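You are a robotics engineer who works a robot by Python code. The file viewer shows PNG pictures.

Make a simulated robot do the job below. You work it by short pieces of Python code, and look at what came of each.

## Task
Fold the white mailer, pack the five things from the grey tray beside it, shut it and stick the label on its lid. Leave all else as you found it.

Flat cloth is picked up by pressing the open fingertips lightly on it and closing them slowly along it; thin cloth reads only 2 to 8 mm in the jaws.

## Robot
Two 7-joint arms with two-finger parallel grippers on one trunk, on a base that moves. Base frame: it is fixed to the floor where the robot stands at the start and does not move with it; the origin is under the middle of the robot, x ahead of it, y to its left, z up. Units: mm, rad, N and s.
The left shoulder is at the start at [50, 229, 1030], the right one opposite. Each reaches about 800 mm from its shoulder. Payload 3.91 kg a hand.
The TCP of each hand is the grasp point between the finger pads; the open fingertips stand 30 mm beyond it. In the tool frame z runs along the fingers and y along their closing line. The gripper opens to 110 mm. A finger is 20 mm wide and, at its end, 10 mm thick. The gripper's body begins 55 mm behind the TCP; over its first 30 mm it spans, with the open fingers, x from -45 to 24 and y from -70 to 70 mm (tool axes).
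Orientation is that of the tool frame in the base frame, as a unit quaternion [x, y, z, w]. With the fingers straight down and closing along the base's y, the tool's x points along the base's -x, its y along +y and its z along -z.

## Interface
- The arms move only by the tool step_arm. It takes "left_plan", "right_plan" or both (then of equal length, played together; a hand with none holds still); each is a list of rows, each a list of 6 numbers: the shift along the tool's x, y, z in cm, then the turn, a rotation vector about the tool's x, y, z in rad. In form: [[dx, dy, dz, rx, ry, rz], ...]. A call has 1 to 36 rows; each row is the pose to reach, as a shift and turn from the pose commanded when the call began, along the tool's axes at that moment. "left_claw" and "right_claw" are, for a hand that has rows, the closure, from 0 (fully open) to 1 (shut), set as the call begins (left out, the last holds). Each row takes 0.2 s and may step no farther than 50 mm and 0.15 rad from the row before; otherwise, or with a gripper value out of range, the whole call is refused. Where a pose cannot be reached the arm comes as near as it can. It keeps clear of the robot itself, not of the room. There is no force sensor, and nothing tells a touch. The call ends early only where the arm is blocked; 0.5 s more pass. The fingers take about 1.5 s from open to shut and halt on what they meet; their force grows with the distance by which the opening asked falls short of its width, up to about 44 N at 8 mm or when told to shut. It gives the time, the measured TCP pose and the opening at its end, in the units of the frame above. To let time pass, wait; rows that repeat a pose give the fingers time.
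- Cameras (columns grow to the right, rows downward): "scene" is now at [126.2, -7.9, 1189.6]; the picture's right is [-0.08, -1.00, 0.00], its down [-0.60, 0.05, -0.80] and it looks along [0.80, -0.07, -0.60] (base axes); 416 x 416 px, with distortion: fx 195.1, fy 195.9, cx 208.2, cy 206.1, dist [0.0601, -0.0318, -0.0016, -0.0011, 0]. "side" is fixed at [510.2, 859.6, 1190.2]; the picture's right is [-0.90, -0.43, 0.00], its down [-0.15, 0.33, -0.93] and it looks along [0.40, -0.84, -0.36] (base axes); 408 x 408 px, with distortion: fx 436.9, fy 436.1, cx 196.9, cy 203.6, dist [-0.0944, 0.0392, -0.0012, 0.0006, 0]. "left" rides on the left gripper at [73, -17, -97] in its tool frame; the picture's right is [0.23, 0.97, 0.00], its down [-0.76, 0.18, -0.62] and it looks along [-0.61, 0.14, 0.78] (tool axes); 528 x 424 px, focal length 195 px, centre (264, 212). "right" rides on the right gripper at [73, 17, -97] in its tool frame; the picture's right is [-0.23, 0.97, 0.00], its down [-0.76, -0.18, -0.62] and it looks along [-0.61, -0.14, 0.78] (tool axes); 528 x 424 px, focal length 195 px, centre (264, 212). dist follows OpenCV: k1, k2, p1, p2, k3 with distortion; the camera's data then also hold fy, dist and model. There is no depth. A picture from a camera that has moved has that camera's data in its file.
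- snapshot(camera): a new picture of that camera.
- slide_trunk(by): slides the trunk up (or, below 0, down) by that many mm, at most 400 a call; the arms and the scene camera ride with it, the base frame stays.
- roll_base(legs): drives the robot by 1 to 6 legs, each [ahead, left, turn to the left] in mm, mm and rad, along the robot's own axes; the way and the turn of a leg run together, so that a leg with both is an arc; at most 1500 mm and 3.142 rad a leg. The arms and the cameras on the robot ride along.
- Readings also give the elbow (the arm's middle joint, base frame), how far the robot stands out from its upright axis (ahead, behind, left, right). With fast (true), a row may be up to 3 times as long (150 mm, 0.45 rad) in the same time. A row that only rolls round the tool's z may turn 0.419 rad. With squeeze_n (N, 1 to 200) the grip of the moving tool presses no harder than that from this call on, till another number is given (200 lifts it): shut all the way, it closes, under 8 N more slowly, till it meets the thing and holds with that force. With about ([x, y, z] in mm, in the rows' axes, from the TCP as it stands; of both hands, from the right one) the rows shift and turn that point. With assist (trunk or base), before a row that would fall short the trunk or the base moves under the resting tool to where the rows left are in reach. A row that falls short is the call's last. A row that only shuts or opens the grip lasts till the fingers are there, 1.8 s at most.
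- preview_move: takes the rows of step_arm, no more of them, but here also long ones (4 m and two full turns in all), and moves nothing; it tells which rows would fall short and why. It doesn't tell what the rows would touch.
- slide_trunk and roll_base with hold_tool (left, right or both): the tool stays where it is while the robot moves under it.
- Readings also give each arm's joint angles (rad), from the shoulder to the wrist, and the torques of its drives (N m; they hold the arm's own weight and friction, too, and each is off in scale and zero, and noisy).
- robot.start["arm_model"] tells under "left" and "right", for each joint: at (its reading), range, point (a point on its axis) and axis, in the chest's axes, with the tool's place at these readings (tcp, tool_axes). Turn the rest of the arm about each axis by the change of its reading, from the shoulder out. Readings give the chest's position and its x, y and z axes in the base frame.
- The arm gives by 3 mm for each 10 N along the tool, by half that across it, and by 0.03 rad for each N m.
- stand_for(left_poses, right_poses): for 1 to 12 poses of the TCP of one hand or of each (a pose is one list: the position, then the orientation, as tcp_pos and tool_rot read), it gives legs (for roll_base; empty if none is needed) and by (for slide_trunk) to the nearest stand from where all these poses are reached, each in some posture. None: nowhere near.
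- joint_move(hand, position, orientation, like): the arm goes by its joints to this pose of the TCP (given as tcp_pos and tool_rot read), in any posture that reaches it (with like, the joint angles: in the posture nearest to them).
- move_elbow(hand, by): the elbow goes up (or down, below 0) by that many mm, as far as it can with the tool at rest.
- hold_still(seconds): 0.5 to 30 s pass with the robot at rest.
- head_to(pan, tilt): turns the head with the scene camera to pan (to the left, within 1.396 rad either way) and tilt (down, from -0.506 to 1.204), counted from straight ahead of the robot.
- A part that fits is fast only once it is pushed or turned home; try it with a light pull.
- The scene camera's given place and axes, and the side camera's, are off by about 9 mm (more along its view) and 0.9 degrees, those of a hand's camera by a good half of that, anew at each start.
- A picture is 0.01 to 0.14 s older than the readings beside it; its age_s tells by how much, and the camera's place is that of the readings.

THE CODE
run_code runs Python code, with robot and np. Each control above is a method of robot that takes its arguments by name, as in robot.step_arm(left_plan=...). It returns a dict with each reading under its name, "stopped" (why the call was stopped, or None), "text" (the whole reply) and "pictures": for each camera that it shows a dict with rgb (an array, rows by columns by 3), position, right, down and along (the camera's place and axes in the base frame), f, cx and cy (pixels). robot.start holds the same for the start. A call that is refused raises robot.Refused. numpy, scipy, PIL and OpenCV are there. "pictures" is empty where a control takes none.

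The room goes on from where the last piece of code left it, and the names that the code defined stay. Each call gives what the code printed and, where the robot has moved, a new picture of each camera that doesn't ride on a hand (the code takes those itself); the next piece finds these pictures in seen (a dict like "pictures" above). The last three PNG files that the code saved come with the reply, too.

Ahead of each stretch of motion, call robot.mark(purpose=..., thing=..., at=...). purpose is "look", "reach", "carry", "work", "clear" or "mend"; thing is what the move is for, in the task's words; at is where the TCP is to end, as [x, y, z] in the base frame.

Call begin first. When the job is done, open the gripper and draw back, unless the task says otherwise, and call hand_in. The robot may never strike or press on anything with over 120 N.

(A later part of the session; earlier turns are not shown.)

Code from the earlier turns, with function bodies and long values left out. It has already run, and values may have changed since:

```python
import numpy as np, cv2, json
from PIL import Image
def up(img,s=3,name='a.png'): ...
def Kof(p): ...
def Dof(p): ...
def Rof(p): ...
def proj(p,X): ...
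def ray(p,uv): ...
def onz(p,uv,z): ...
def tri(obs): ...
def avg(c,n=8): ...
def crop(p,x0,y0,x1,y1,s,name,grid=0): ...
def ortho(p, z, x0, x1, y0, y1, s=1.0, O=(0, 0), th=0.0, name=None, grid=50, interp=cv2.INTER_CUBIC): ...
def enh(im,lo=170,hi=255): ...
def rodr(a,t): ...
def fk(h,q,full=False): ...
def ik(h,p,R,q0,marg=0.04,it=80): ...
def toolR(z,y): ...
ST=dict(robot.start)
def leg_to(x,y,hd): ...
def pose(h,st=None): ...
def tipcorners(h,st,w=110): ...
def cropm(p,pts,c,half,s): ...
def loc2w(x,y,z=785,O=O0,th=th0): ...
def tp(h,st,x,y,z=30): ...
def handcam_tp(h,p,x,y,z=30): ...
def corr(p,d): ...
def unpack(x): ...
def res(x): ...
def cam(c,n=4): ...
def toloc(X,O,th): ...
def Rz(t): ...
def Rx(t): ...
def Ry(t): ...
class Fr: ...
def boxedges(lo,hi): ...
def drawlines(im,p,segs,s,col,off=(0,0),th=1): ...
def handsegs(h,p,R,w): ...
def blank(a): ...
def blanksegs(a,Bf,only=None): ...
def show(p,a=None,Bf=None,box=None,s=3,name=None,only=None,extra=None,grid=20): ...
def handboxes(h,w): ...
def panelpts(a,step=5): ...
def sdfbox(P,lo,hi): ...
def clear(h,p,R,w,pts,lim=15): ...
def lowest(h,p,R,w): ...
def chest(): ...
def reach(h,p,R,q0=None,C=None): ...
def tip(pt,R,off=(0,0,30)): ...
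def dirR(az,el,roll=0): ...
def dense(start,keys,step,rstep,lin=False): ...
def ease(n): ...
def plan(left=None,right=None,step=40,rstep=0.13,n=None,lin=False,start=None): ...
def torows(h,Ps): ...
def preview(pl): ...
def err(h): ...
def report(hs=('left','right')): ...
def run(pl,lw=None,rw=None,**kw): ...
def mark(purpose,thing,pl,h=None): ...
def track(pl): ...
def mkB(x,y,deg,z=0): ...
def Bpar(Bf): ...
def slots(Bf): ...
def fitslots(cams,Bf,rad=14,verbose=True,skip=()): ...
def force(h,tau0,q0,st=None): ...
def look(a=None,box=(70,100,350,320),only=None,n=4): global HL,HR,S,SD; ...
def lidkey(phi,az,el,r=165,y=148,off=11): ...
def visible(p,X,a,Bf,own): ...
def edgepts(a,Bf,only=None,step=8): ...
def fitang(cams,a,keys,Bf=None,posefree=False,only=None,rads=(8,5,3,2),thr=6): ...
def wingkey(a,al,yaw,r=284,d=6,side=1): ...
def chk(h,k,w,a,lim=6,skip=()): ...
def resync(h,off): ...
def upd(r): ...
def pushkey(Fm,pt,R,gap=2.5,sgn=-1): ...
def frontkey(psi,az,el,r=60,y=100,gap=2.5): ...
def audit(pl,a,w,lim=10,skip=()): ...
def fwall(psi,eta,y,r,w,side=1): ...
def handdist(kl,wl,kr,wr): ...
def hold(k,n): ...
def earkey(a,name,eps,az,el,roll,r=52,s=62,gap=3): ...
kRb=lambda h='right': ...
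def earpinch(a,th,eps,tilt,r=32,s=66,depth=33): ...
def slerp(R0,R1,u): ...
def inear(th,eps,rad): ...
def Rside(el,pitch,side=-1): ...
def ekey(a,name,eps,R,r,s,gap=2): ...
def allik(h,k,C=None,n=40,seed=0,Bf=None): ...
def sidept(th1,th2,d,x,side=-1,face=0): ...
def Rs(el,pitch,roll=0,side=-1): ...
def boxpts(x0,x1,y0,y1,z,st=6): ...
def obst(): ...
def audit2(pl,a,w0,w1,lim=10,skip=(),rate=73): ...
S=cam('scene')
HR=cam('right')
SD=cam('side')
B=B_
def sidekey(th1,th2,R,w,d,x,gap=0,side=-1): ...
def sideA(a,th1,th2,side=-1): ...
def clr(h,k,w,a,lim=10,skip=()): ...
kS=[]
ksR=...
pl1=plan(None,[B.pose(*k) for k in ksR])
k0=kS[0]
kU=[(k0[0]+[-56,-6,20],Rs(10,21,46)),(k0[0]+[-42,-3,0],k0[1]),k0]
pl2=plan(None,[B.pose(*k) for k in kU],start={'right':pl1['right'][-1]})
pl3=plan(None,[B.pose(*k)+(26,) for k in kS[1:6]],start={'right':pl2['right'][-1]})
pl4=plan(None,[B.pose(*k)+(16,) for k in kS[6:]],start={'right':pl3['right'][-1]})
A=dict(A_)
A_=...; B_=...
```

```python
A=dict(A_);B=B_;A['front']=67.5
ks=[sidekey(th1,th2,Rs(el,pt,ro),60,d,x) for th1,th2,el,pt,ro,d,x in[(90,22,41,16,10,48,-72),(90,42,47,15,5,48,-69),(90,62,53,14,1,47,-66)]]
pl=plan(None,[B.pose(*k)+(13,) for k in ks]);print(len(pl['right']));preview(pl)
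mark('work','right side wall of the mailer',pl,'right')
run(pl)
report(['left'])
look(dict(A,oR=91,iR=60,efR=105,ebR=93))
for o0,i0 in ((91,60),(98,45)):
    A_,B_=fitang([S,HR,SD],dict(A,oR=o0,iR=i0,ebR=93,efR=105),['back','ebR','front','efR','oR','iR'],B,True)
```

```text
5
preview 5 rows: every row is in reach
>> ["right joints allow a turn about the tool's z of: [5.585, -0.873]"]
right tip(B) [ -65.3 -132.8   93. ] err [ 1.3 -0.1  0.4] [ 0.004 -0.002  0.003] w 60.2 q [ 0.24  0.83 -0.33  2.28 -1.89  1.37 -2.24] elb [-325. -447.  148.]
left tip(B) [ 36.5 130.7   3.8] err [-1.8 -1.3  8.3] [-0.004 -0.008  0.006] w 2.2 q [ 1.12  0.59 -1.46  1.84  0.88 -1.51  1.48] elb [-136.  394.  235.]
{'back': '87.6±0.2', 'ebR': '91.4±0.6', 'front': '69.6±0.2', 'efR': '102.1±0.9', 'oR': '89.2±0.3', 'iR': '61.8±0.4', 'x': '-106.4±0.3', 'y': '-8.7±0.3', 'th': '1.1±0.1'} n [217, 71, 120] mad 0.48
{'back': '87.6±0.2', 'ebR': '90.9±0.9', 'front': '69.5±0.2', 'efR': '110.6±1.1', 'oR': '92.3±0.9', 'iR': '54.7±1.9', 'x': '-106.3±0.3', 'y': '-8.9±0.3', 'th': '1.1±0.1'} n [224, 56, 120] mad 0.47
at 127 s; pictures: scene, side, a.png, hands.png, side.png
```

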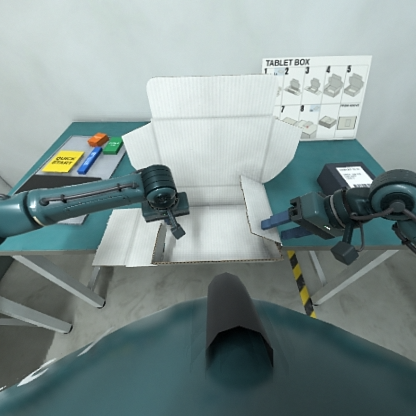

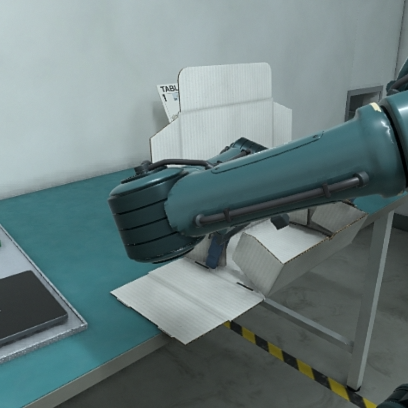

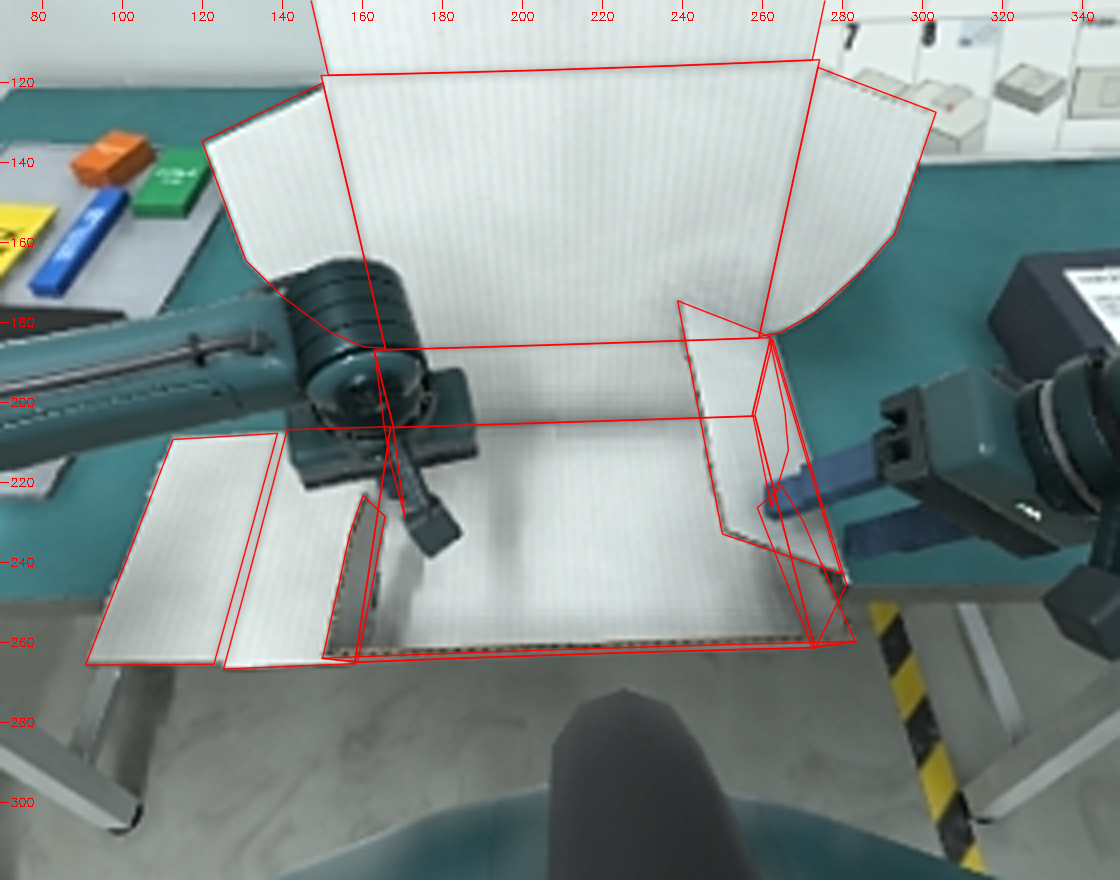

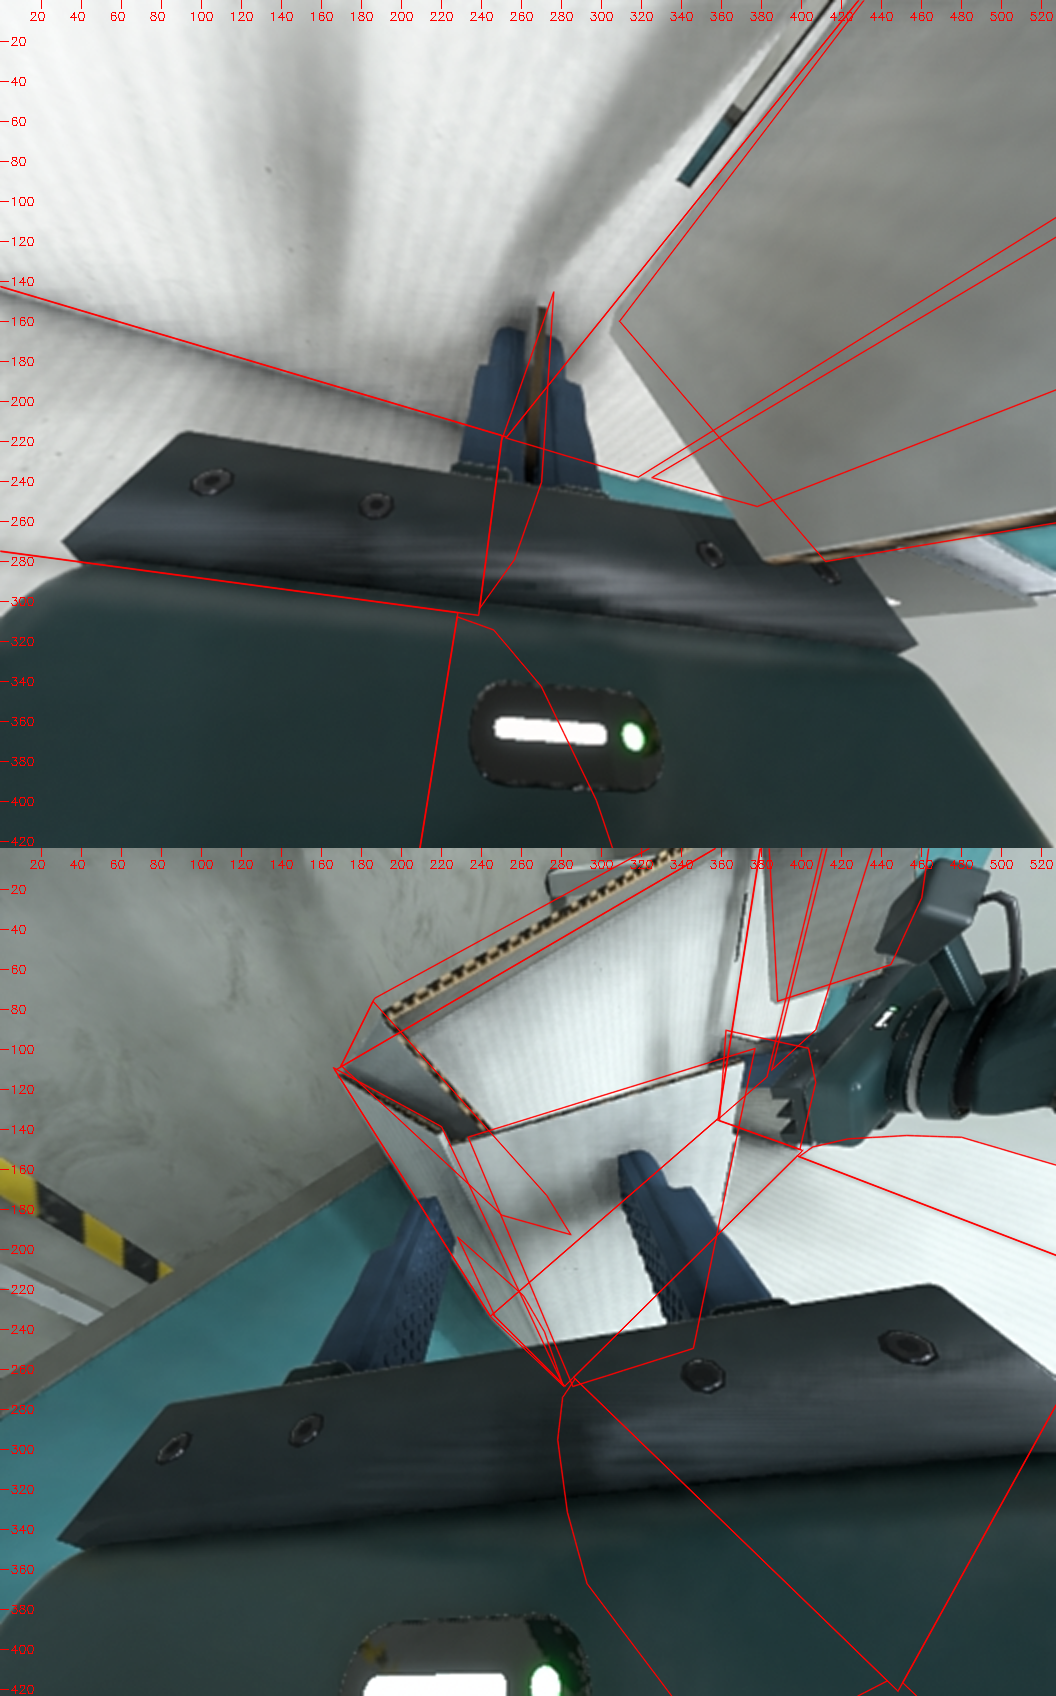

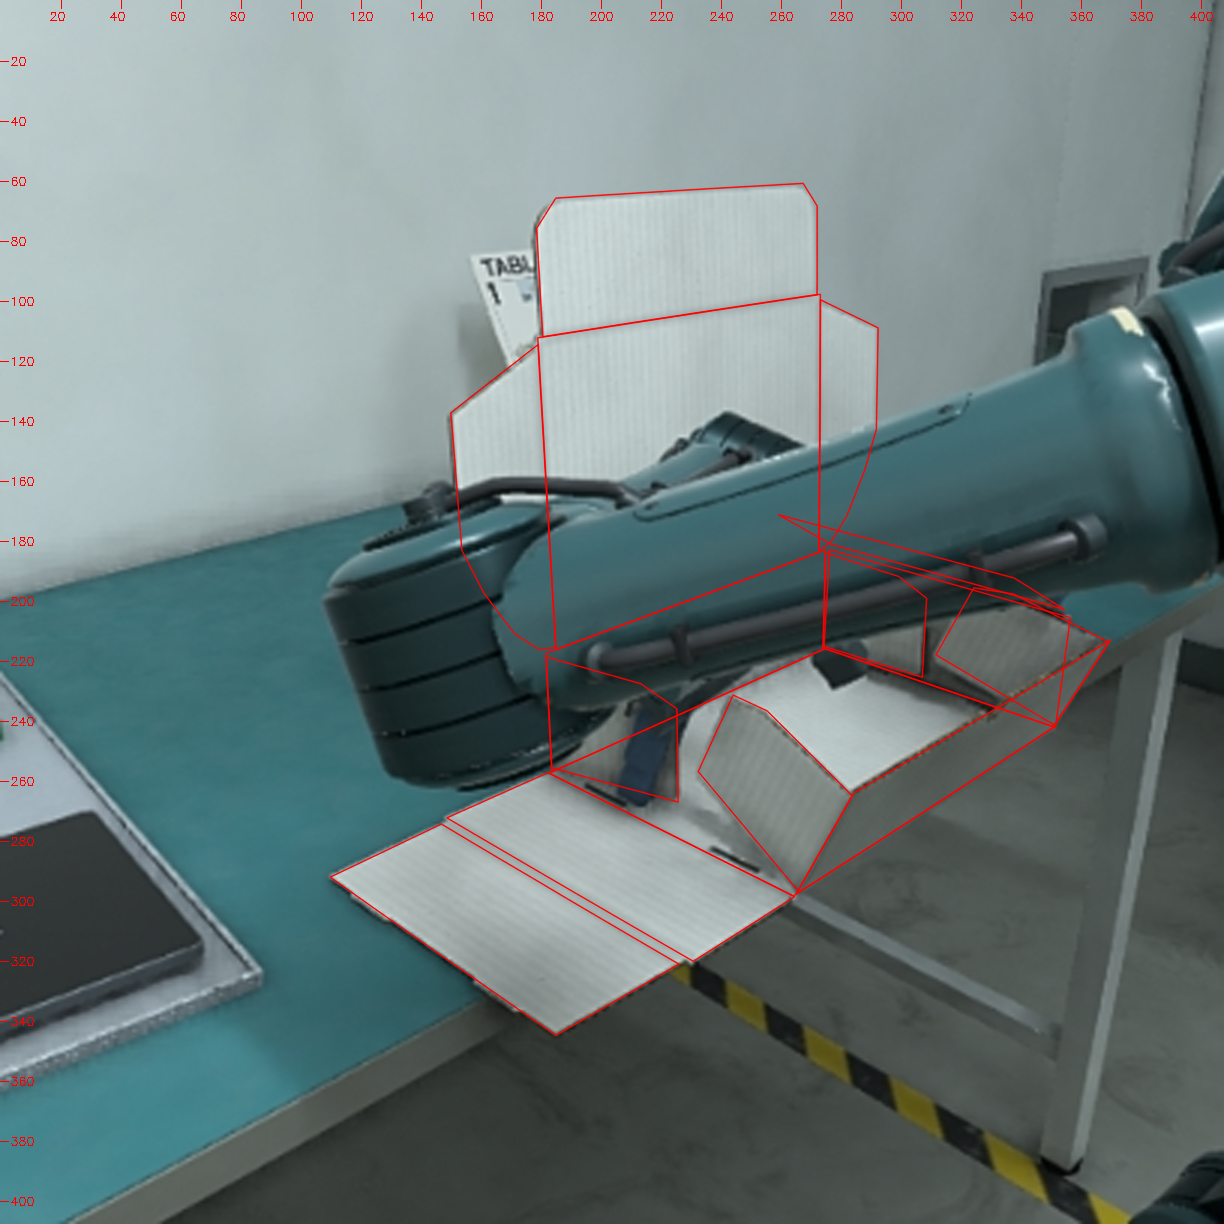

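```python
ks=[sidekey(th1,th2,Rs(el,pt,ro),60,d,x) for th1,th2,el,pt,ro,d,x in[(90,80,60,13,0,47,-62),(90,97,66,12,0,47,-58),(90,112,72,11,0,49,-54)]]
for k in ks:print((k[0]+k[1]@[0,30,30]).round(),(k[0]+k[1]@[0,-30,30]).round())
pl=plan(None,[B.pose(*k)+(11,) for k in ks]);print(len(pl['right']));preview(pl)
mark('work','right side wall of the mailer',pl,'right')
run(pl)
report(['left'])
look(dict(A,oR=90,iR=112,efR=105,ebR=93,front=85))
for f0,e0 in ((88,105),(80,120)):
    A_,B_=fitang([S,HR,SD],dict(A,oR=90,iR=112,ebR=91,efR=e0,front=f0),['back','front','efR','oR','iR'],B,True)
```

```text
[ -62. -102.   98.] [ -62. -154.   68.]
[ -58. -100.   84.] [ -58. -155.   60.]
[-54. -99.  71.] [ -54. -156.   53.]
4
preview 4 rows: every row is in reach
>> ["right joints allow a turn about the tool's z of: [5.411, -1.047]"]
right tip(B) [ -52.1 -127.    64.6] err [1.9 0.6 2.5] [ 0.006 -0.003  0.013] w 60.5 q [ 0.52  0.71 -0.64  2.22 -2.13  1.66 -2.14] elb [-259. -412.  147.]
left tip(B) [ 36.5 130.7   3.8] err [-1.8 -1.3  8.3] [-0.004 -0.008  0.006] w 2.2 q [ 1.12  0.59 -1.46  1.84  0.88 -1.51  1.48] elb [-138.  391.  233.]
{'back': '88.0±0.3', 'front': '91.8±0.3', 'efR': '-69.3±1.4', 'oR': '90.9±0.5', 'iR': '107.9±1.7', 'x': '-106.2±0.3', 'y': '-8.2±0.3', 'th': '1.2±0.1'} n [220, 39, 117] mad 0.51
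{'back': '87.7±0.2', 'front': '77.7±0.2', 'efR': '116.1±0.8', 'oR': '91.4±0.5', 'iR': '105.6±0.4', 'x': '-106.0±0.3', 'y': '-9.0±0.3', 'th': '1.2±0.1'} n [179, 44, 108] mad 0.49
at 128 s; pictures: scene, side, a.png, hands.png, side.png
```

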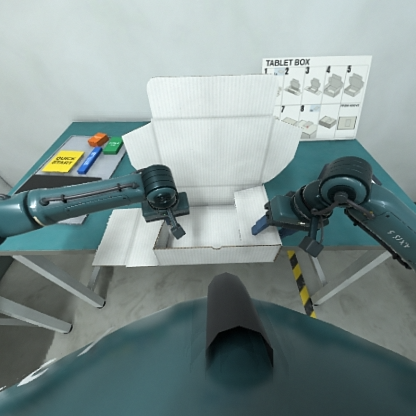

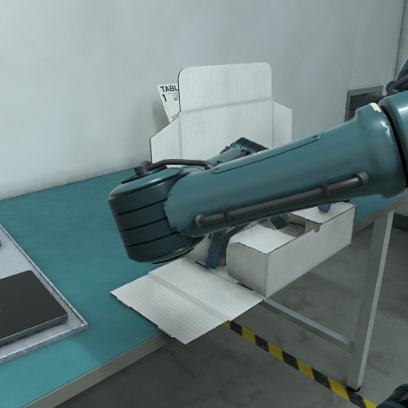

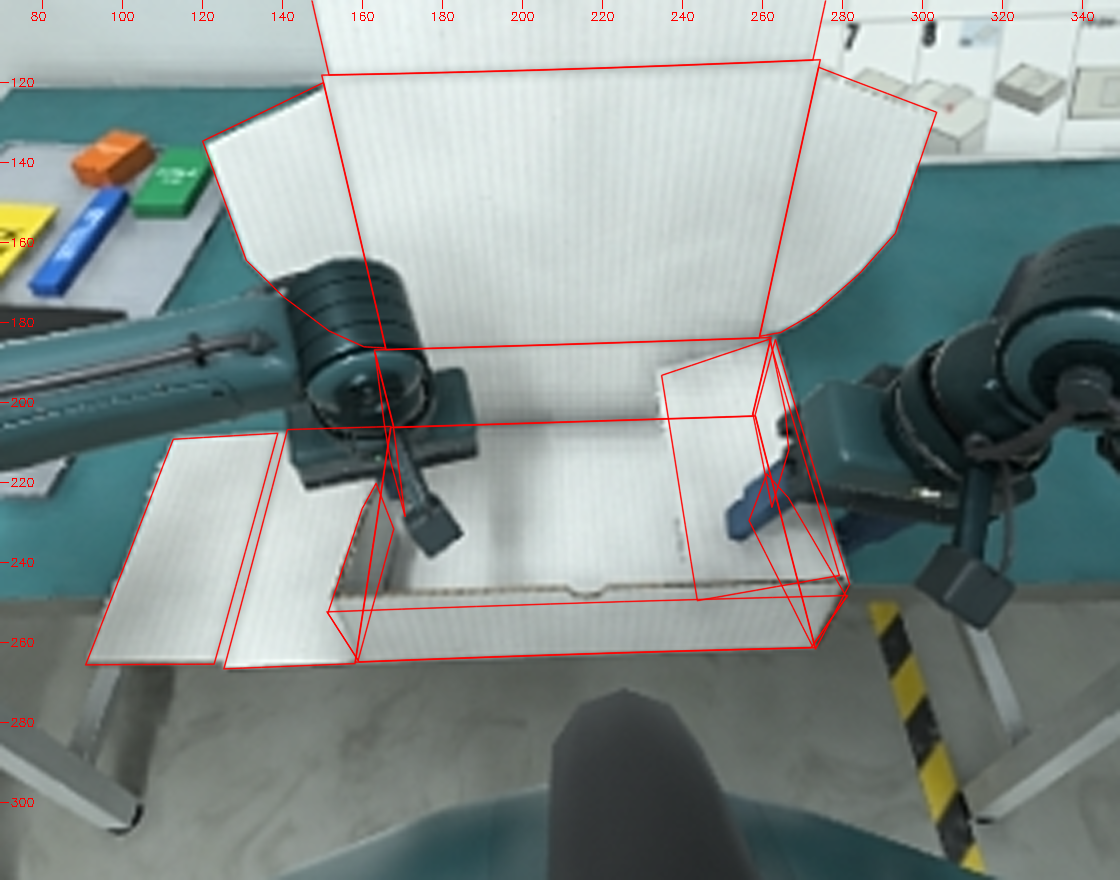

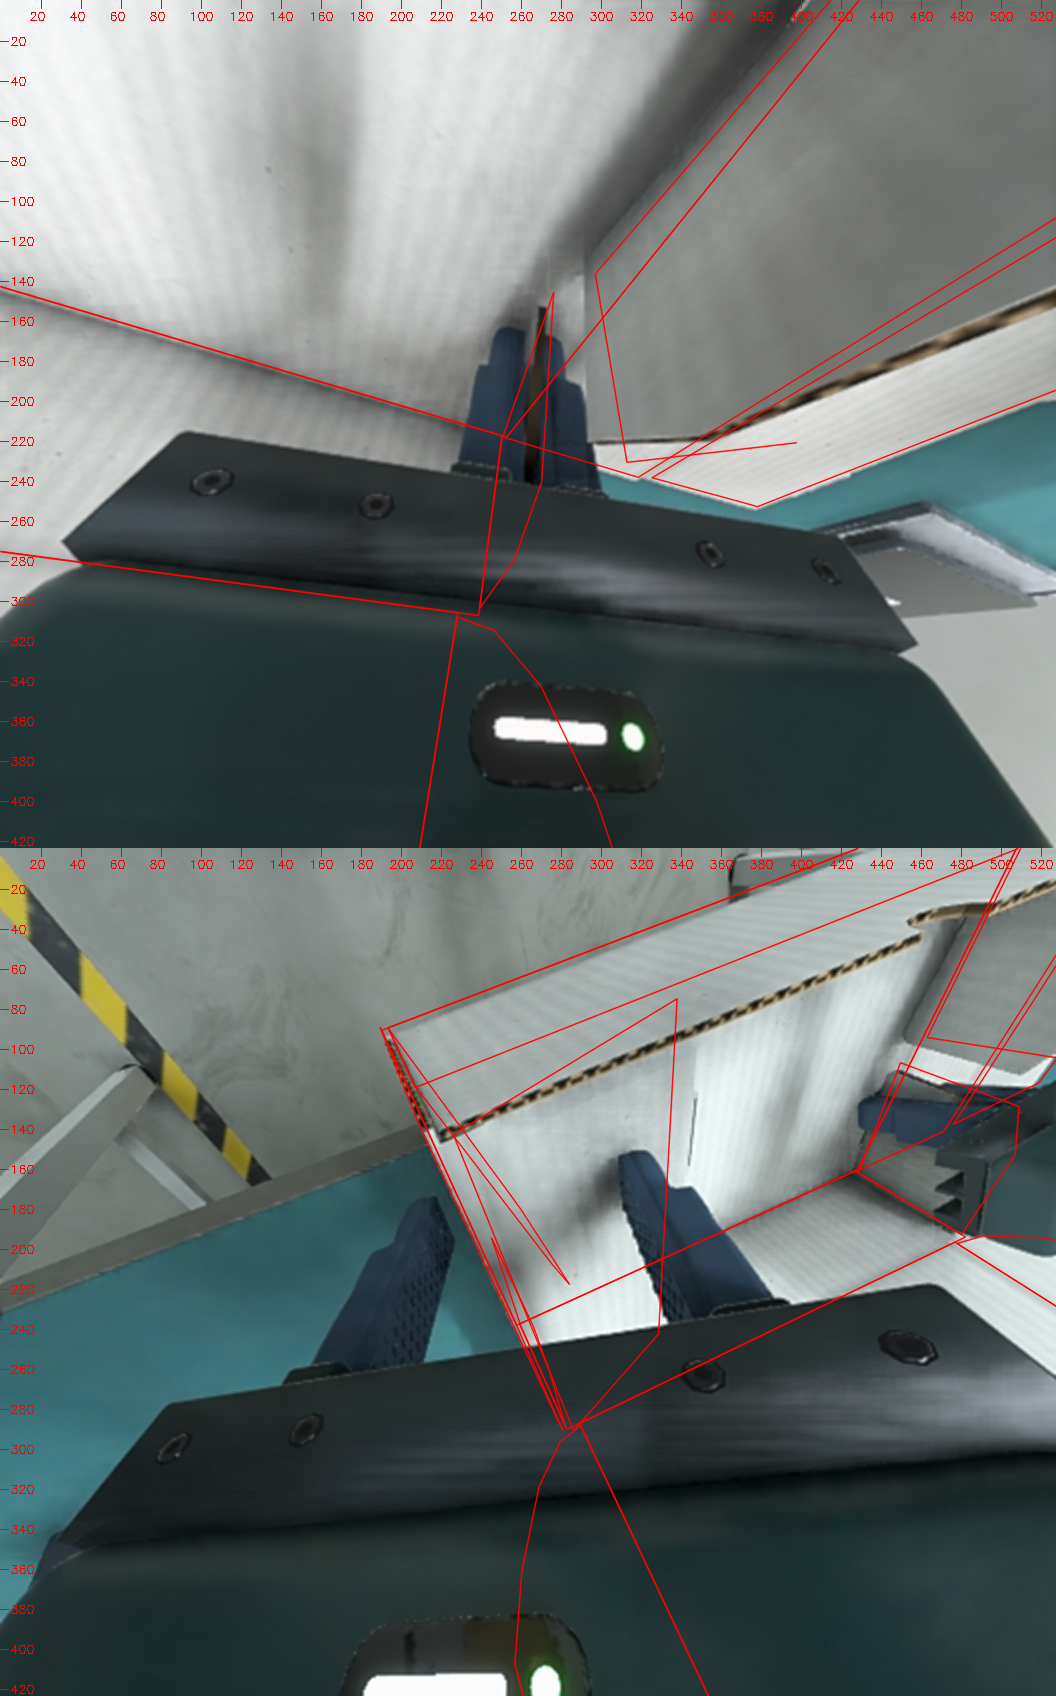

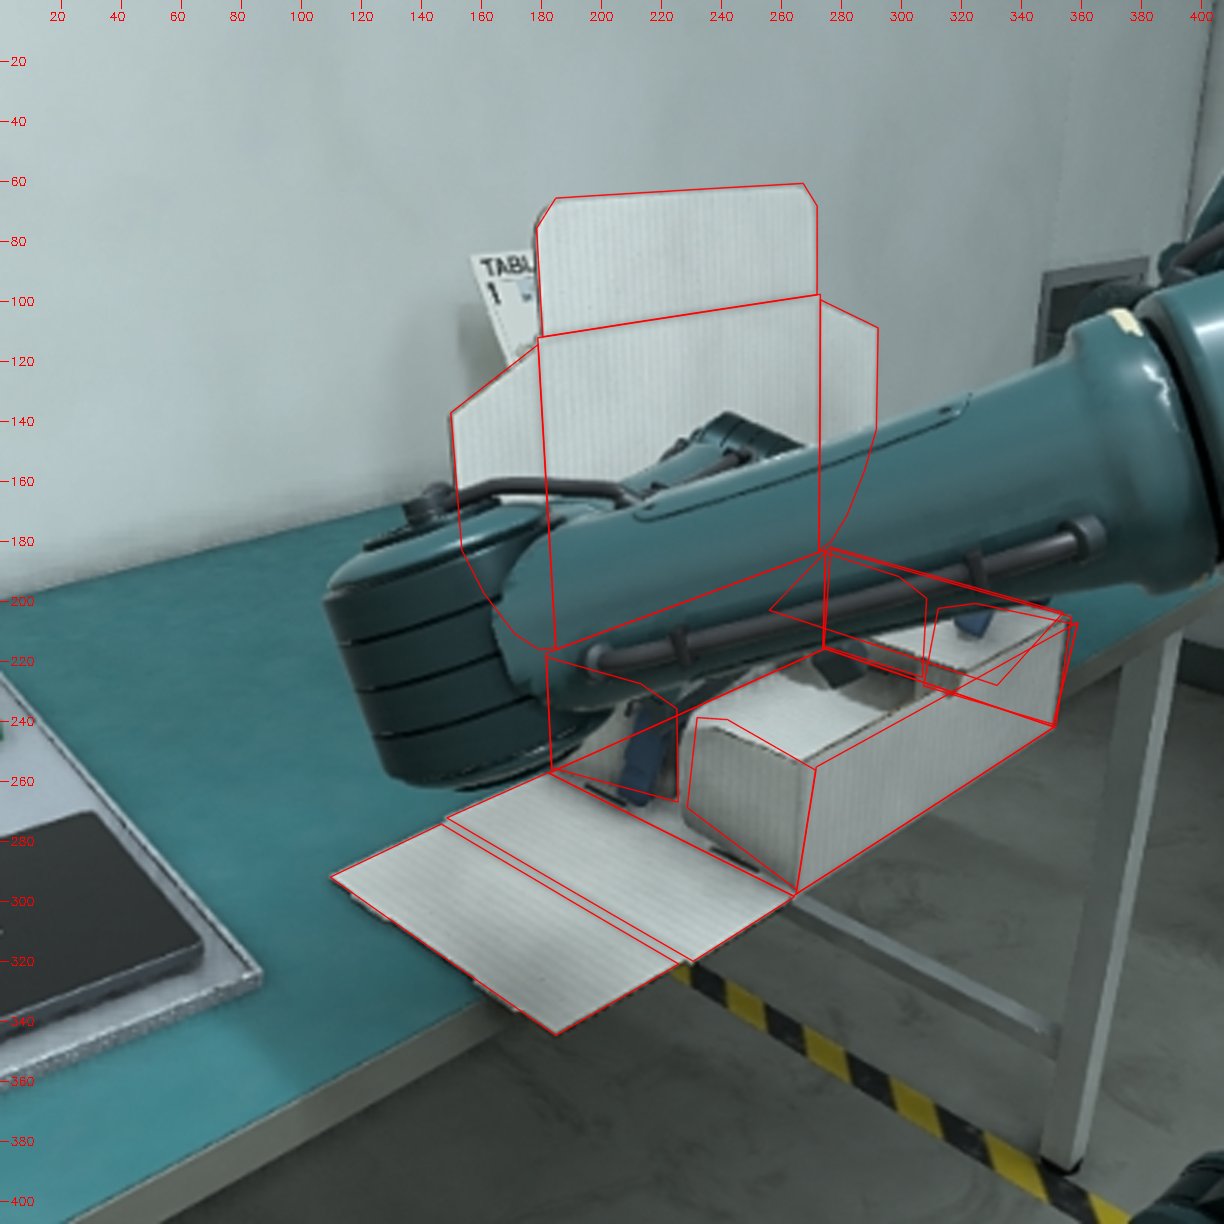

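```python
A.update(back=87.8,front=91.8,oR=91,iR=107,efR=110,ebR=91)
SD=cam('side',12)
im=crop(SD,270,195,365,250,12,None,5)
for e,c in((92,(0,255,0)),(105,(255,255,0)),(120,(255,0,0))):
    Pp=blank(dict(A,efR=e))['efR'][0];drawlines(im,SD,[(B.w(Pp[1]),B.w(Pp[2]))],12,c,(270,195))
Image.fromarray(im).save('side.png')
crop(SD,270,195,365,250,12,'a.png',5)
print(ST['right_joint torques'] if 'right_joint torques' in ST else [k for k in ST if 'right' in k])
```

```text
[7.74, 3.32, 3.41, 0.72, -0.69, -0.2, 0.12]
at 128 s; pictures: side.png, a.png
```

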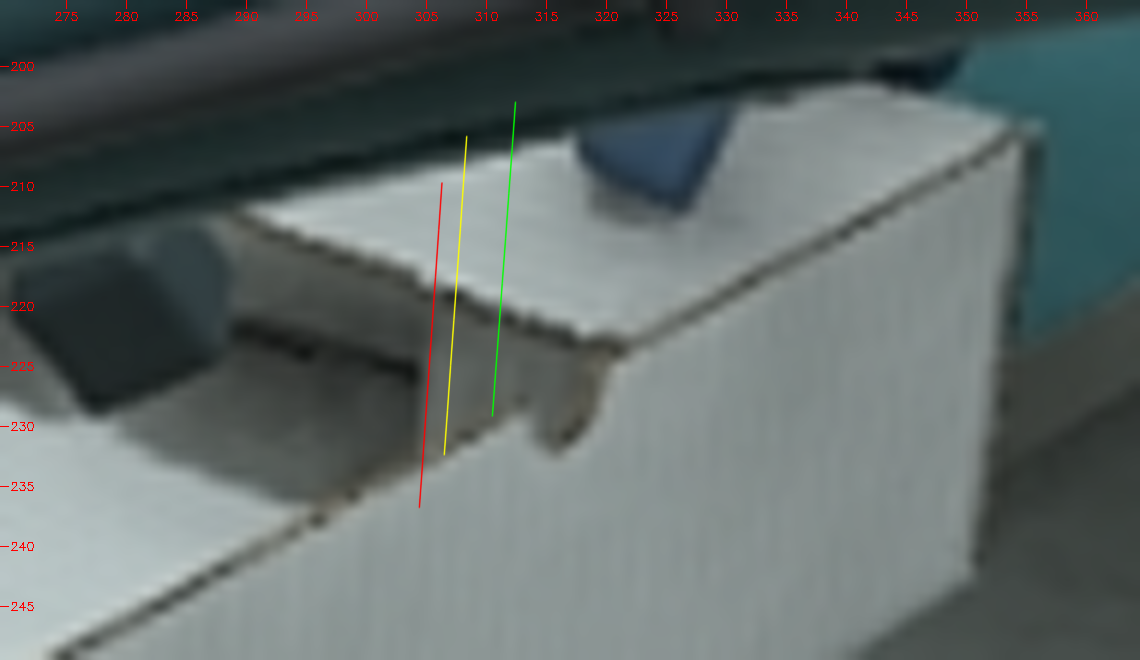

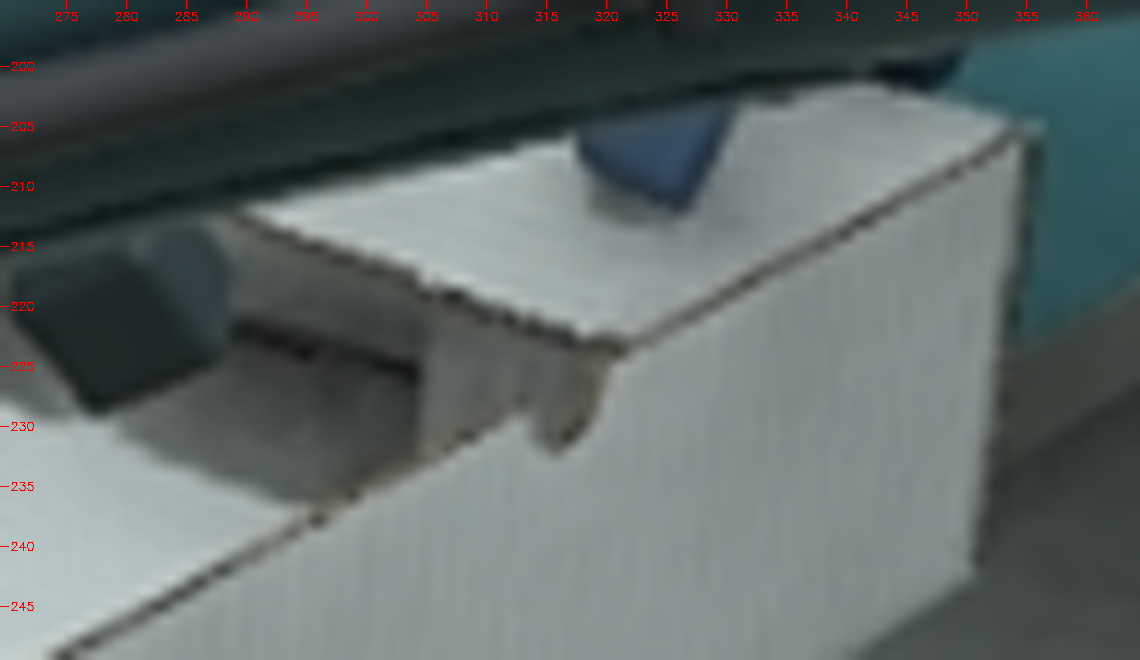

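```python
k=sidekey(89,104.5,Rs(72,11,0),60,48,-53)
print((k[0]+k[1]@[0,30,30]).round(1),B.l(pose('right')[0]+pose('right')[1]@[0,30,30]).round(1))
pl={'right':[B.pose(*k)]}
mark('mend','right front ear under the side wall',pl,'right')
run(pl)
def earlook(a):
    global SD,S,HR
    SD=cam('side',10);S=cam('scene');HR=cam('right')
    a,_=fitang([S,HR,SD],a,['front','oR','iR'],B,False,only=['front','oR','iR'])
    im=crop(SD,270,195,365,250,12,None,5)
    for e,c in((92,(0,255,0)),(105,(255,255,0)),(120,(255,0,0))):
        Pp=blank(dict(a,efR=e))['efR'][0];drawlines(im,SD,[(B.w(Pp[1]),B.w(Pp[1]+(Pp[2]-Pp[1])*0.12))],12,c,(270,195))
    Image.fromarray(im).save('side.png');show(HR,a,B,s=2,name='hands.png');return a
A_=earlook(dict(A,front=90,iR=104,oR=89))
```

```text
[ -53.  -100.8   78.7] [-52.5 -98.5  74. ]
>> ["right joints allow a turn about the tool's z of: [5.411, -1.047]"]
right tip(B) [ -51.3 -127.8   67. ] err [ 1.7  1.4 -2.4] [ 0.003 -0.003  0.009] w 60.4 q [ 0.52  0.7  -0.62  2.22 -2.13  1.69 -2.14] elb [-257. -407.  142.]
{'front': '89.4±0.1', 'oR': '88.5±0.3', 'iR': '101.5±0.3'} n [80, 42] mad 0.63
at 129 s; pictures: scene, side, side.png, hands.png
```

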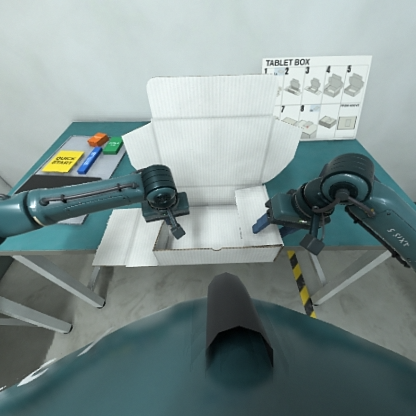

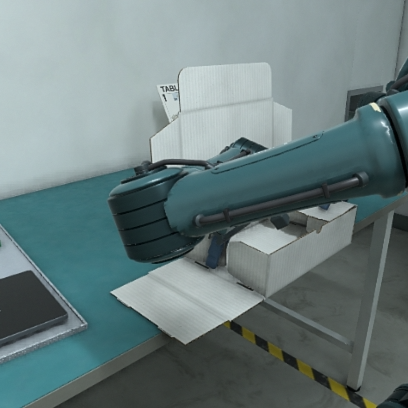

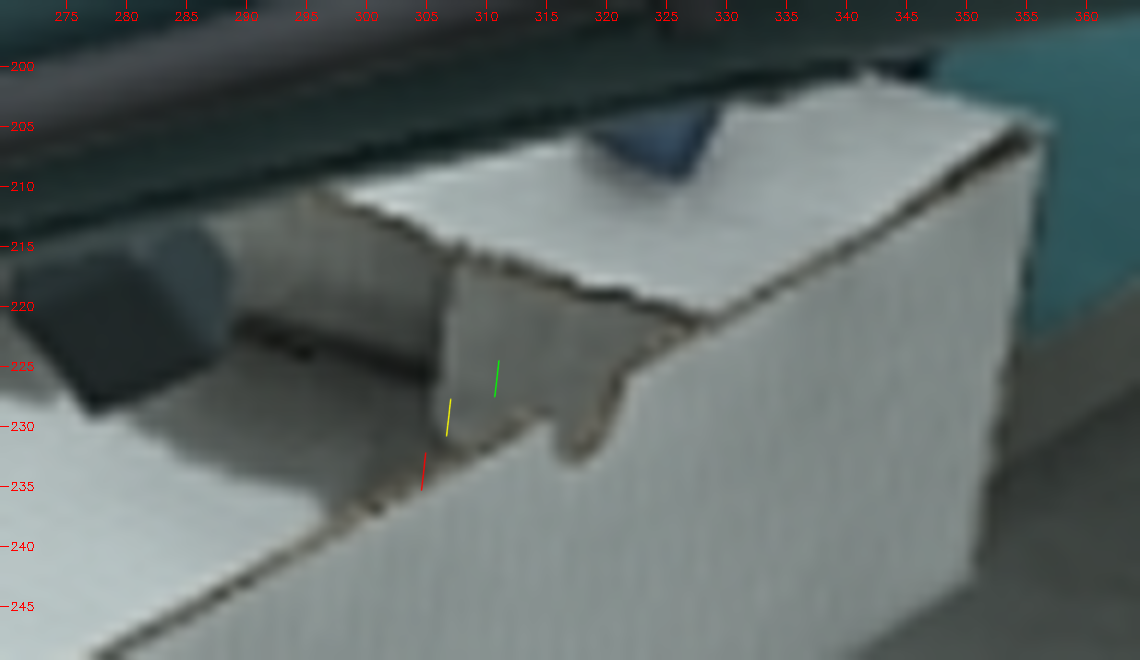

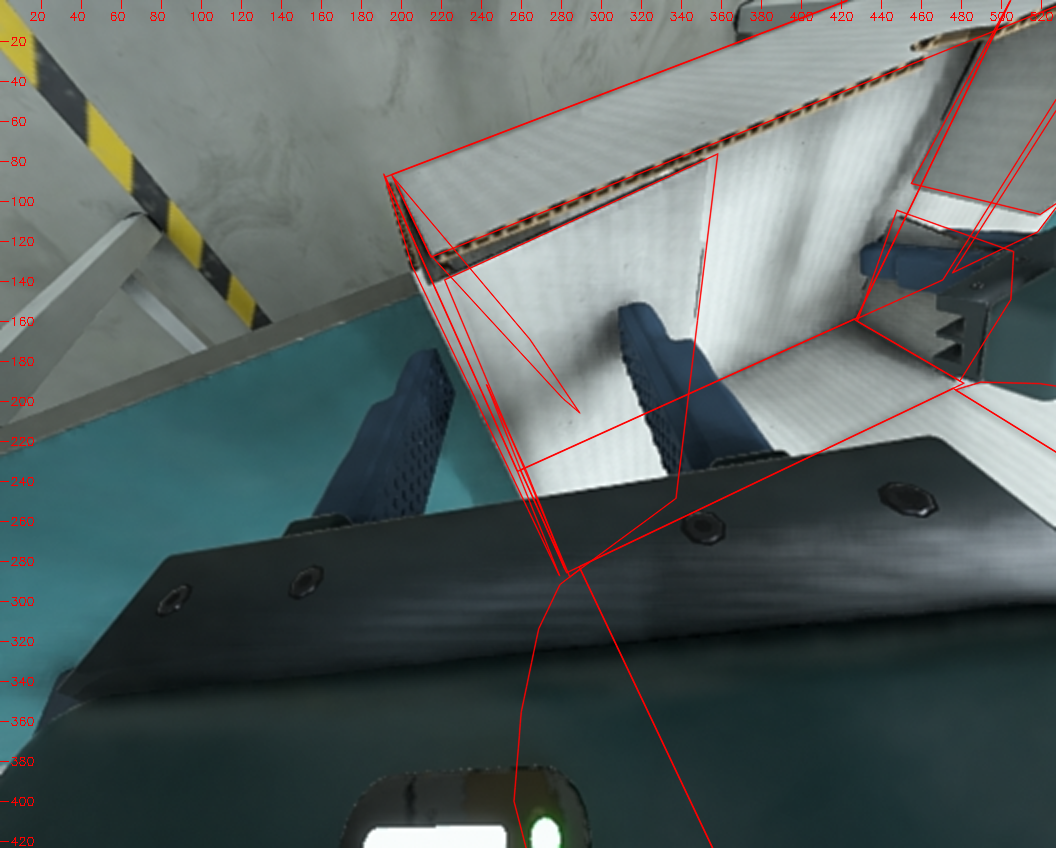

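```python
ks=[sidekey(89,t2,Rs(el,11,0),60,d,-52) for t2,el,d in[(108,73,48),(112,74,48.5),(116,75,49),(121,76,50)]]
pl={'right':[B.pose(*k) for k in ks]}
mark('work','right side wall of the mailer',pl,'right')
run(pl)
A_=earlook(dict(A,front=91,iR=118,oR=89))
```

```text
>> ["right joints allow a turn about the tool's z of: [5.411, -1.047]"]
right tip(B) [ -50.2 -129.3   58.9] err [1.6 1.4 1.6] [ 0.012 -0.006  0.004] w 60.7 q [ 0.55  0.68 -0.68  2.21 -2.19  1.72 -2.13] elb [-252. -407.  143.]
{'front': '90.4±0.1', 'oR': '91.8±0.4', 'iR': '113.9±0.2'} n [72, 32] mad 0.46
at 130 s; pictures: scene, side, side.png, hands.png
```

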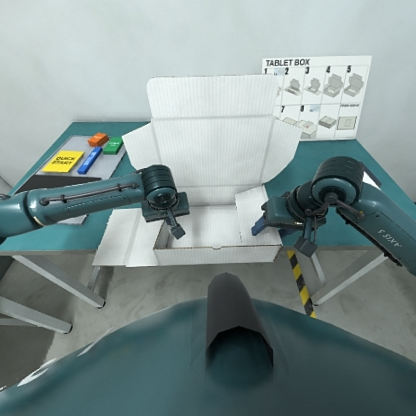

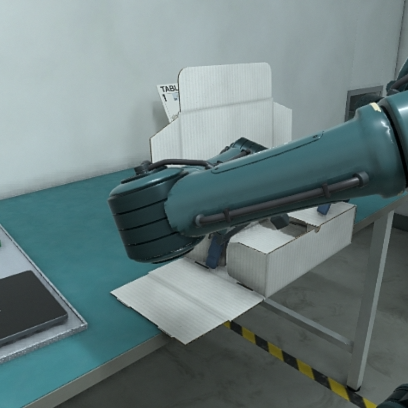

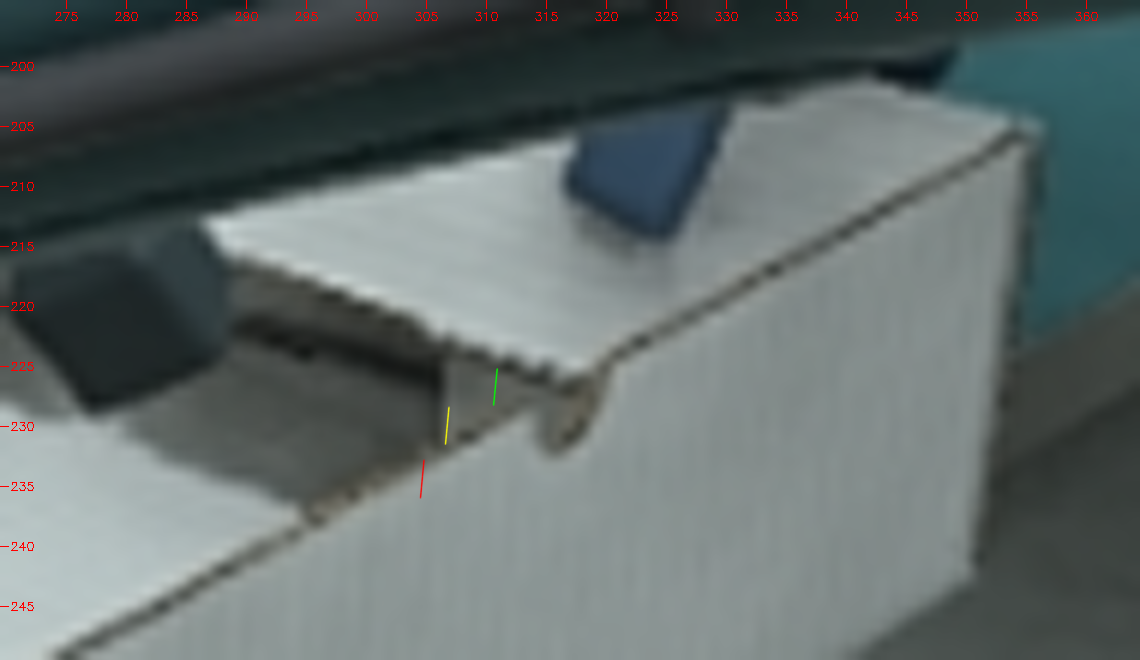

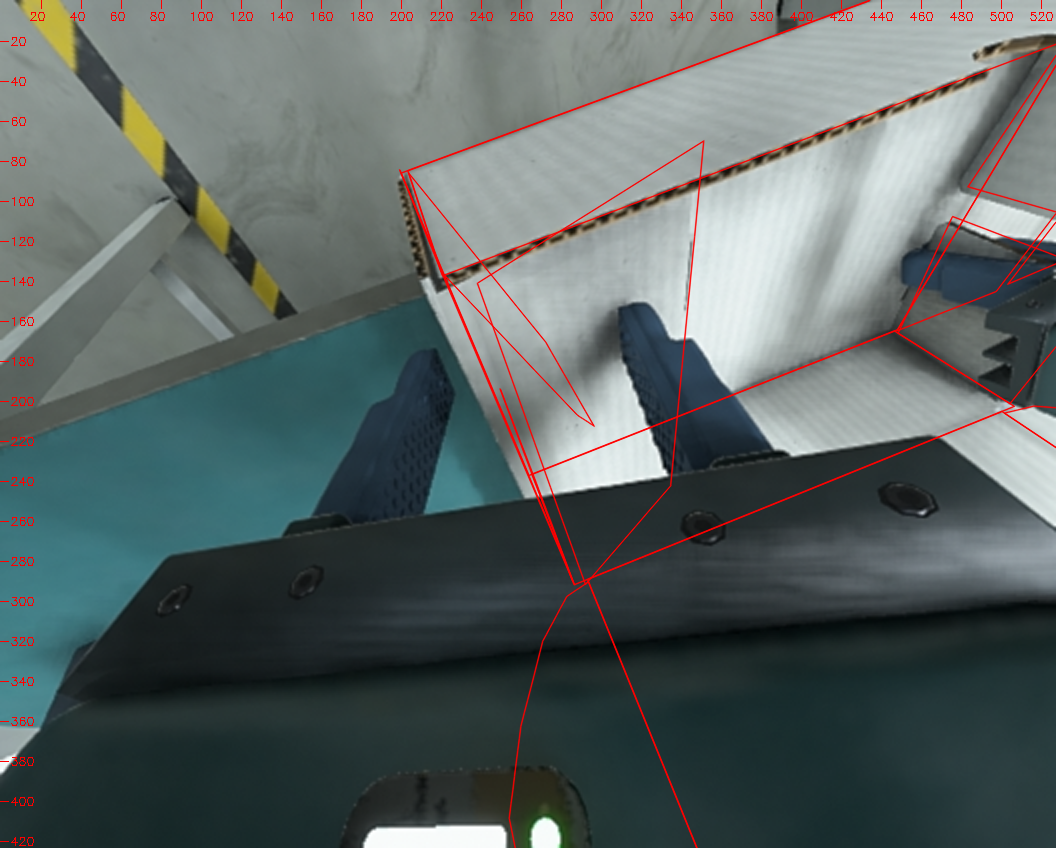

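```python
k=sidekey(88.5,112.5,Rs(76,11,0),60,49,-52)
print((k[0]+k[1]@[0,30,30]).round(1),B.l(pose('right')[0]+pose('right')[1]@[0,30,30]).round(1))
pl={'right':[B.pose(*k)]}
mark('mend','right front ear under the side wall',pl,'right')
run(pl)
A_=earlook(dict(A,front=89,iR=112,oR=89))
```

```text
[ -52.  -101.5   72.3] [ -50.4 -100.3   66.5]
>> ["right joints allow a turn about the tool's z of: [5.236, -1.047]"]
right tip(B) [ -50.6 -130.4   65.2] err [1.3 0.1 0.1] [ 0.004 -0.003  0.002] w 60.1 q [ 0.56  0.68 -0.67  2.21 -2.18  1.74 -2.12] elb [-250. -406.  146.]
{'front': '88.4±0.2', 'oR': '91.8±0.3', 'iR': '109.6±0.2'} n [75, 40] mad 0.62
at 131 s; pictures: scene, side, side.png, hands.png
```

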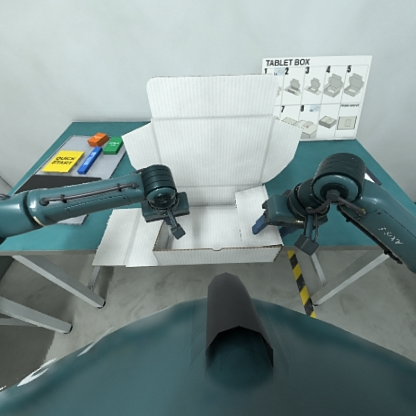

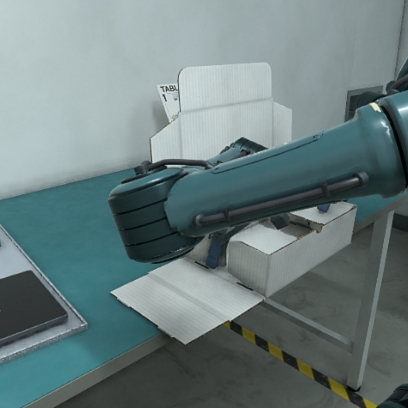

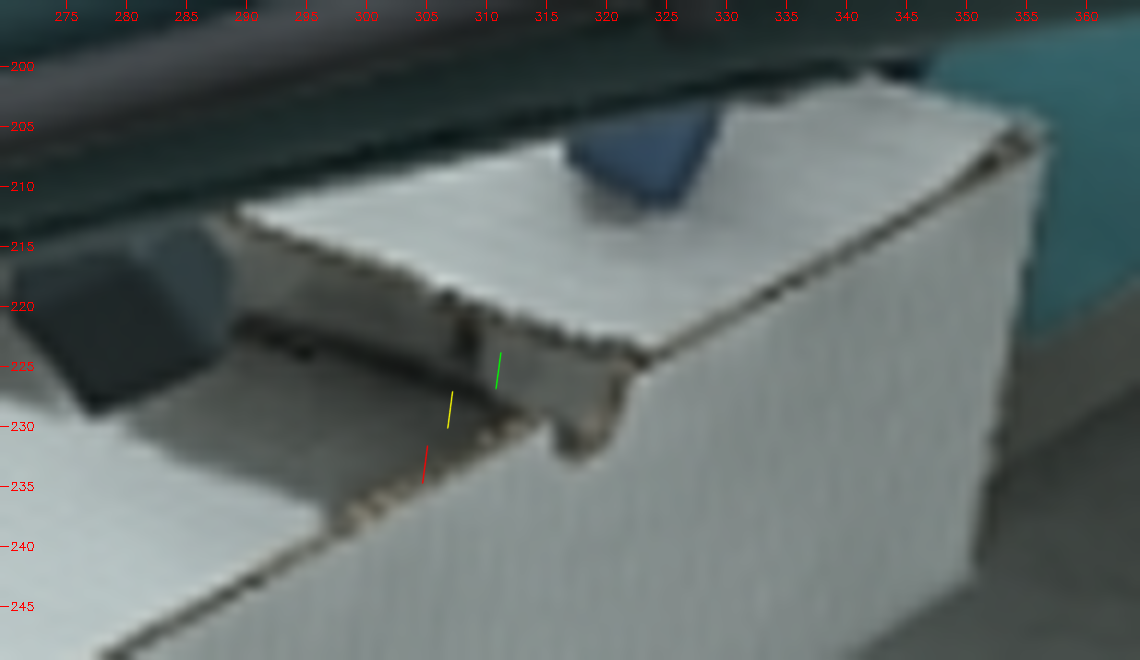

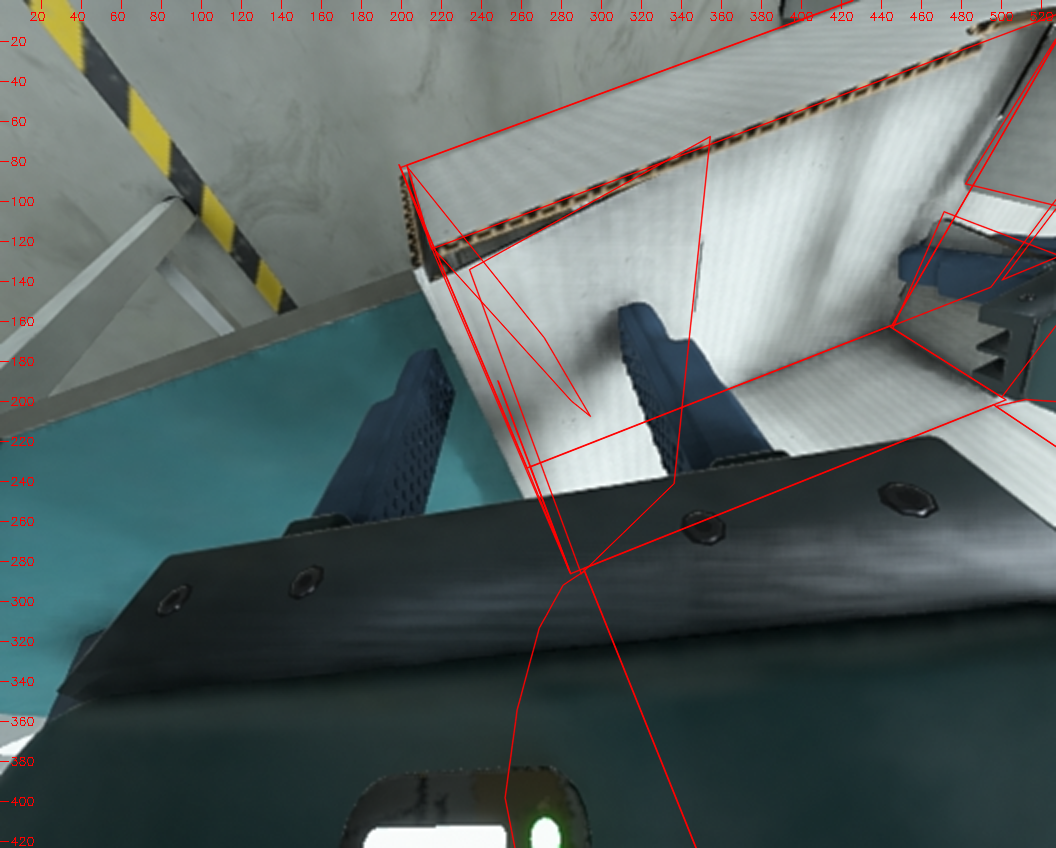

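```python
A.update(front=89,efR=92,ebR=90,oR=90)
def strad(el,pitch,w,x,zU,yLo=-152.0,side=-1):
    R=Rs(el,pitch,0,side);u=R@np.array([0,-side*w,0])
    return tip((x,-side*yLo+u[1],zU),R,(0,-side*w/2,30))
rows=[];n=8
for i in range(n):
    u=(i+1)/n;w=max(34,60-16*(0.2*(i+1)+0.15));s_=u*u*(3-2*u)*0.5+0.5*u
    k=strad(76+14*min(1,u*1.25),11-2*u,w,-51+3*u,72-57*s_,-157+5*min(1,u*2.5));rows.append(k)
    U=k[0]+k[1]@[0,w/2,30];Lo=k[0]+k[1]@[0,-w/2,30]
    print(i,round(w),U.round(),Lo.round(),'beta',round(180+np.degrees(np.arctan2(81.75-U[2],U[1]+141))),clr('right',k,w,sideA(A,90,180),8,skip=('iR',))[:2])
pl={'right':[B.pose(*k) for k in rows]};preview(pl)
```

```text
0 54 [ -51. -102.   67.] [ -51. -155.   56.] beta 201 [(7.2, 'oR', 'f-')]
1 51 [ -50. -103.   60.] [ -50. -154.   52.] beta 210 [(5.9, 'oR', 'f-')]
2 48 [ -50. -105.   52.] [ -50. -152.   46.] beta 219 [(4.3, 'oR', 'f-'), (7.3, 'oR', 'F-')]
3 45 [ -50. -107.   44.] [ -50. -152.   39.] beta 229 [(3.9, 'oR', 'f-'), (6.2, 'oR', 'F-')]
4 42 [ -49. -110.   35.] [ -49. -152.   32.] beta 237 [(4.0, 'oR', 'f-'), (5.4, 'oR', 'F-')]
5 38 [ -49. -114.   27.] [ -49. -152.   26.] beta 244 [(4.0, 'oR', 'f-'), (4.4, 'oR', 'F-')]
6 35 [ -48. -117.   20.] [ -48. -152.   20.] beta 249 [(4.0, 'oR', 'F-'), (4.0, 'oR', 'f-')]
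7 34 [ -48. -118.   15.] [ -48. -152.   15.] beta 251 [(4.0, 'oR', 'F-'), (4.0, 'oR', 'f-')]
preview 8 rows: every row is in reach
at 131 s; pictures: scene, side
```

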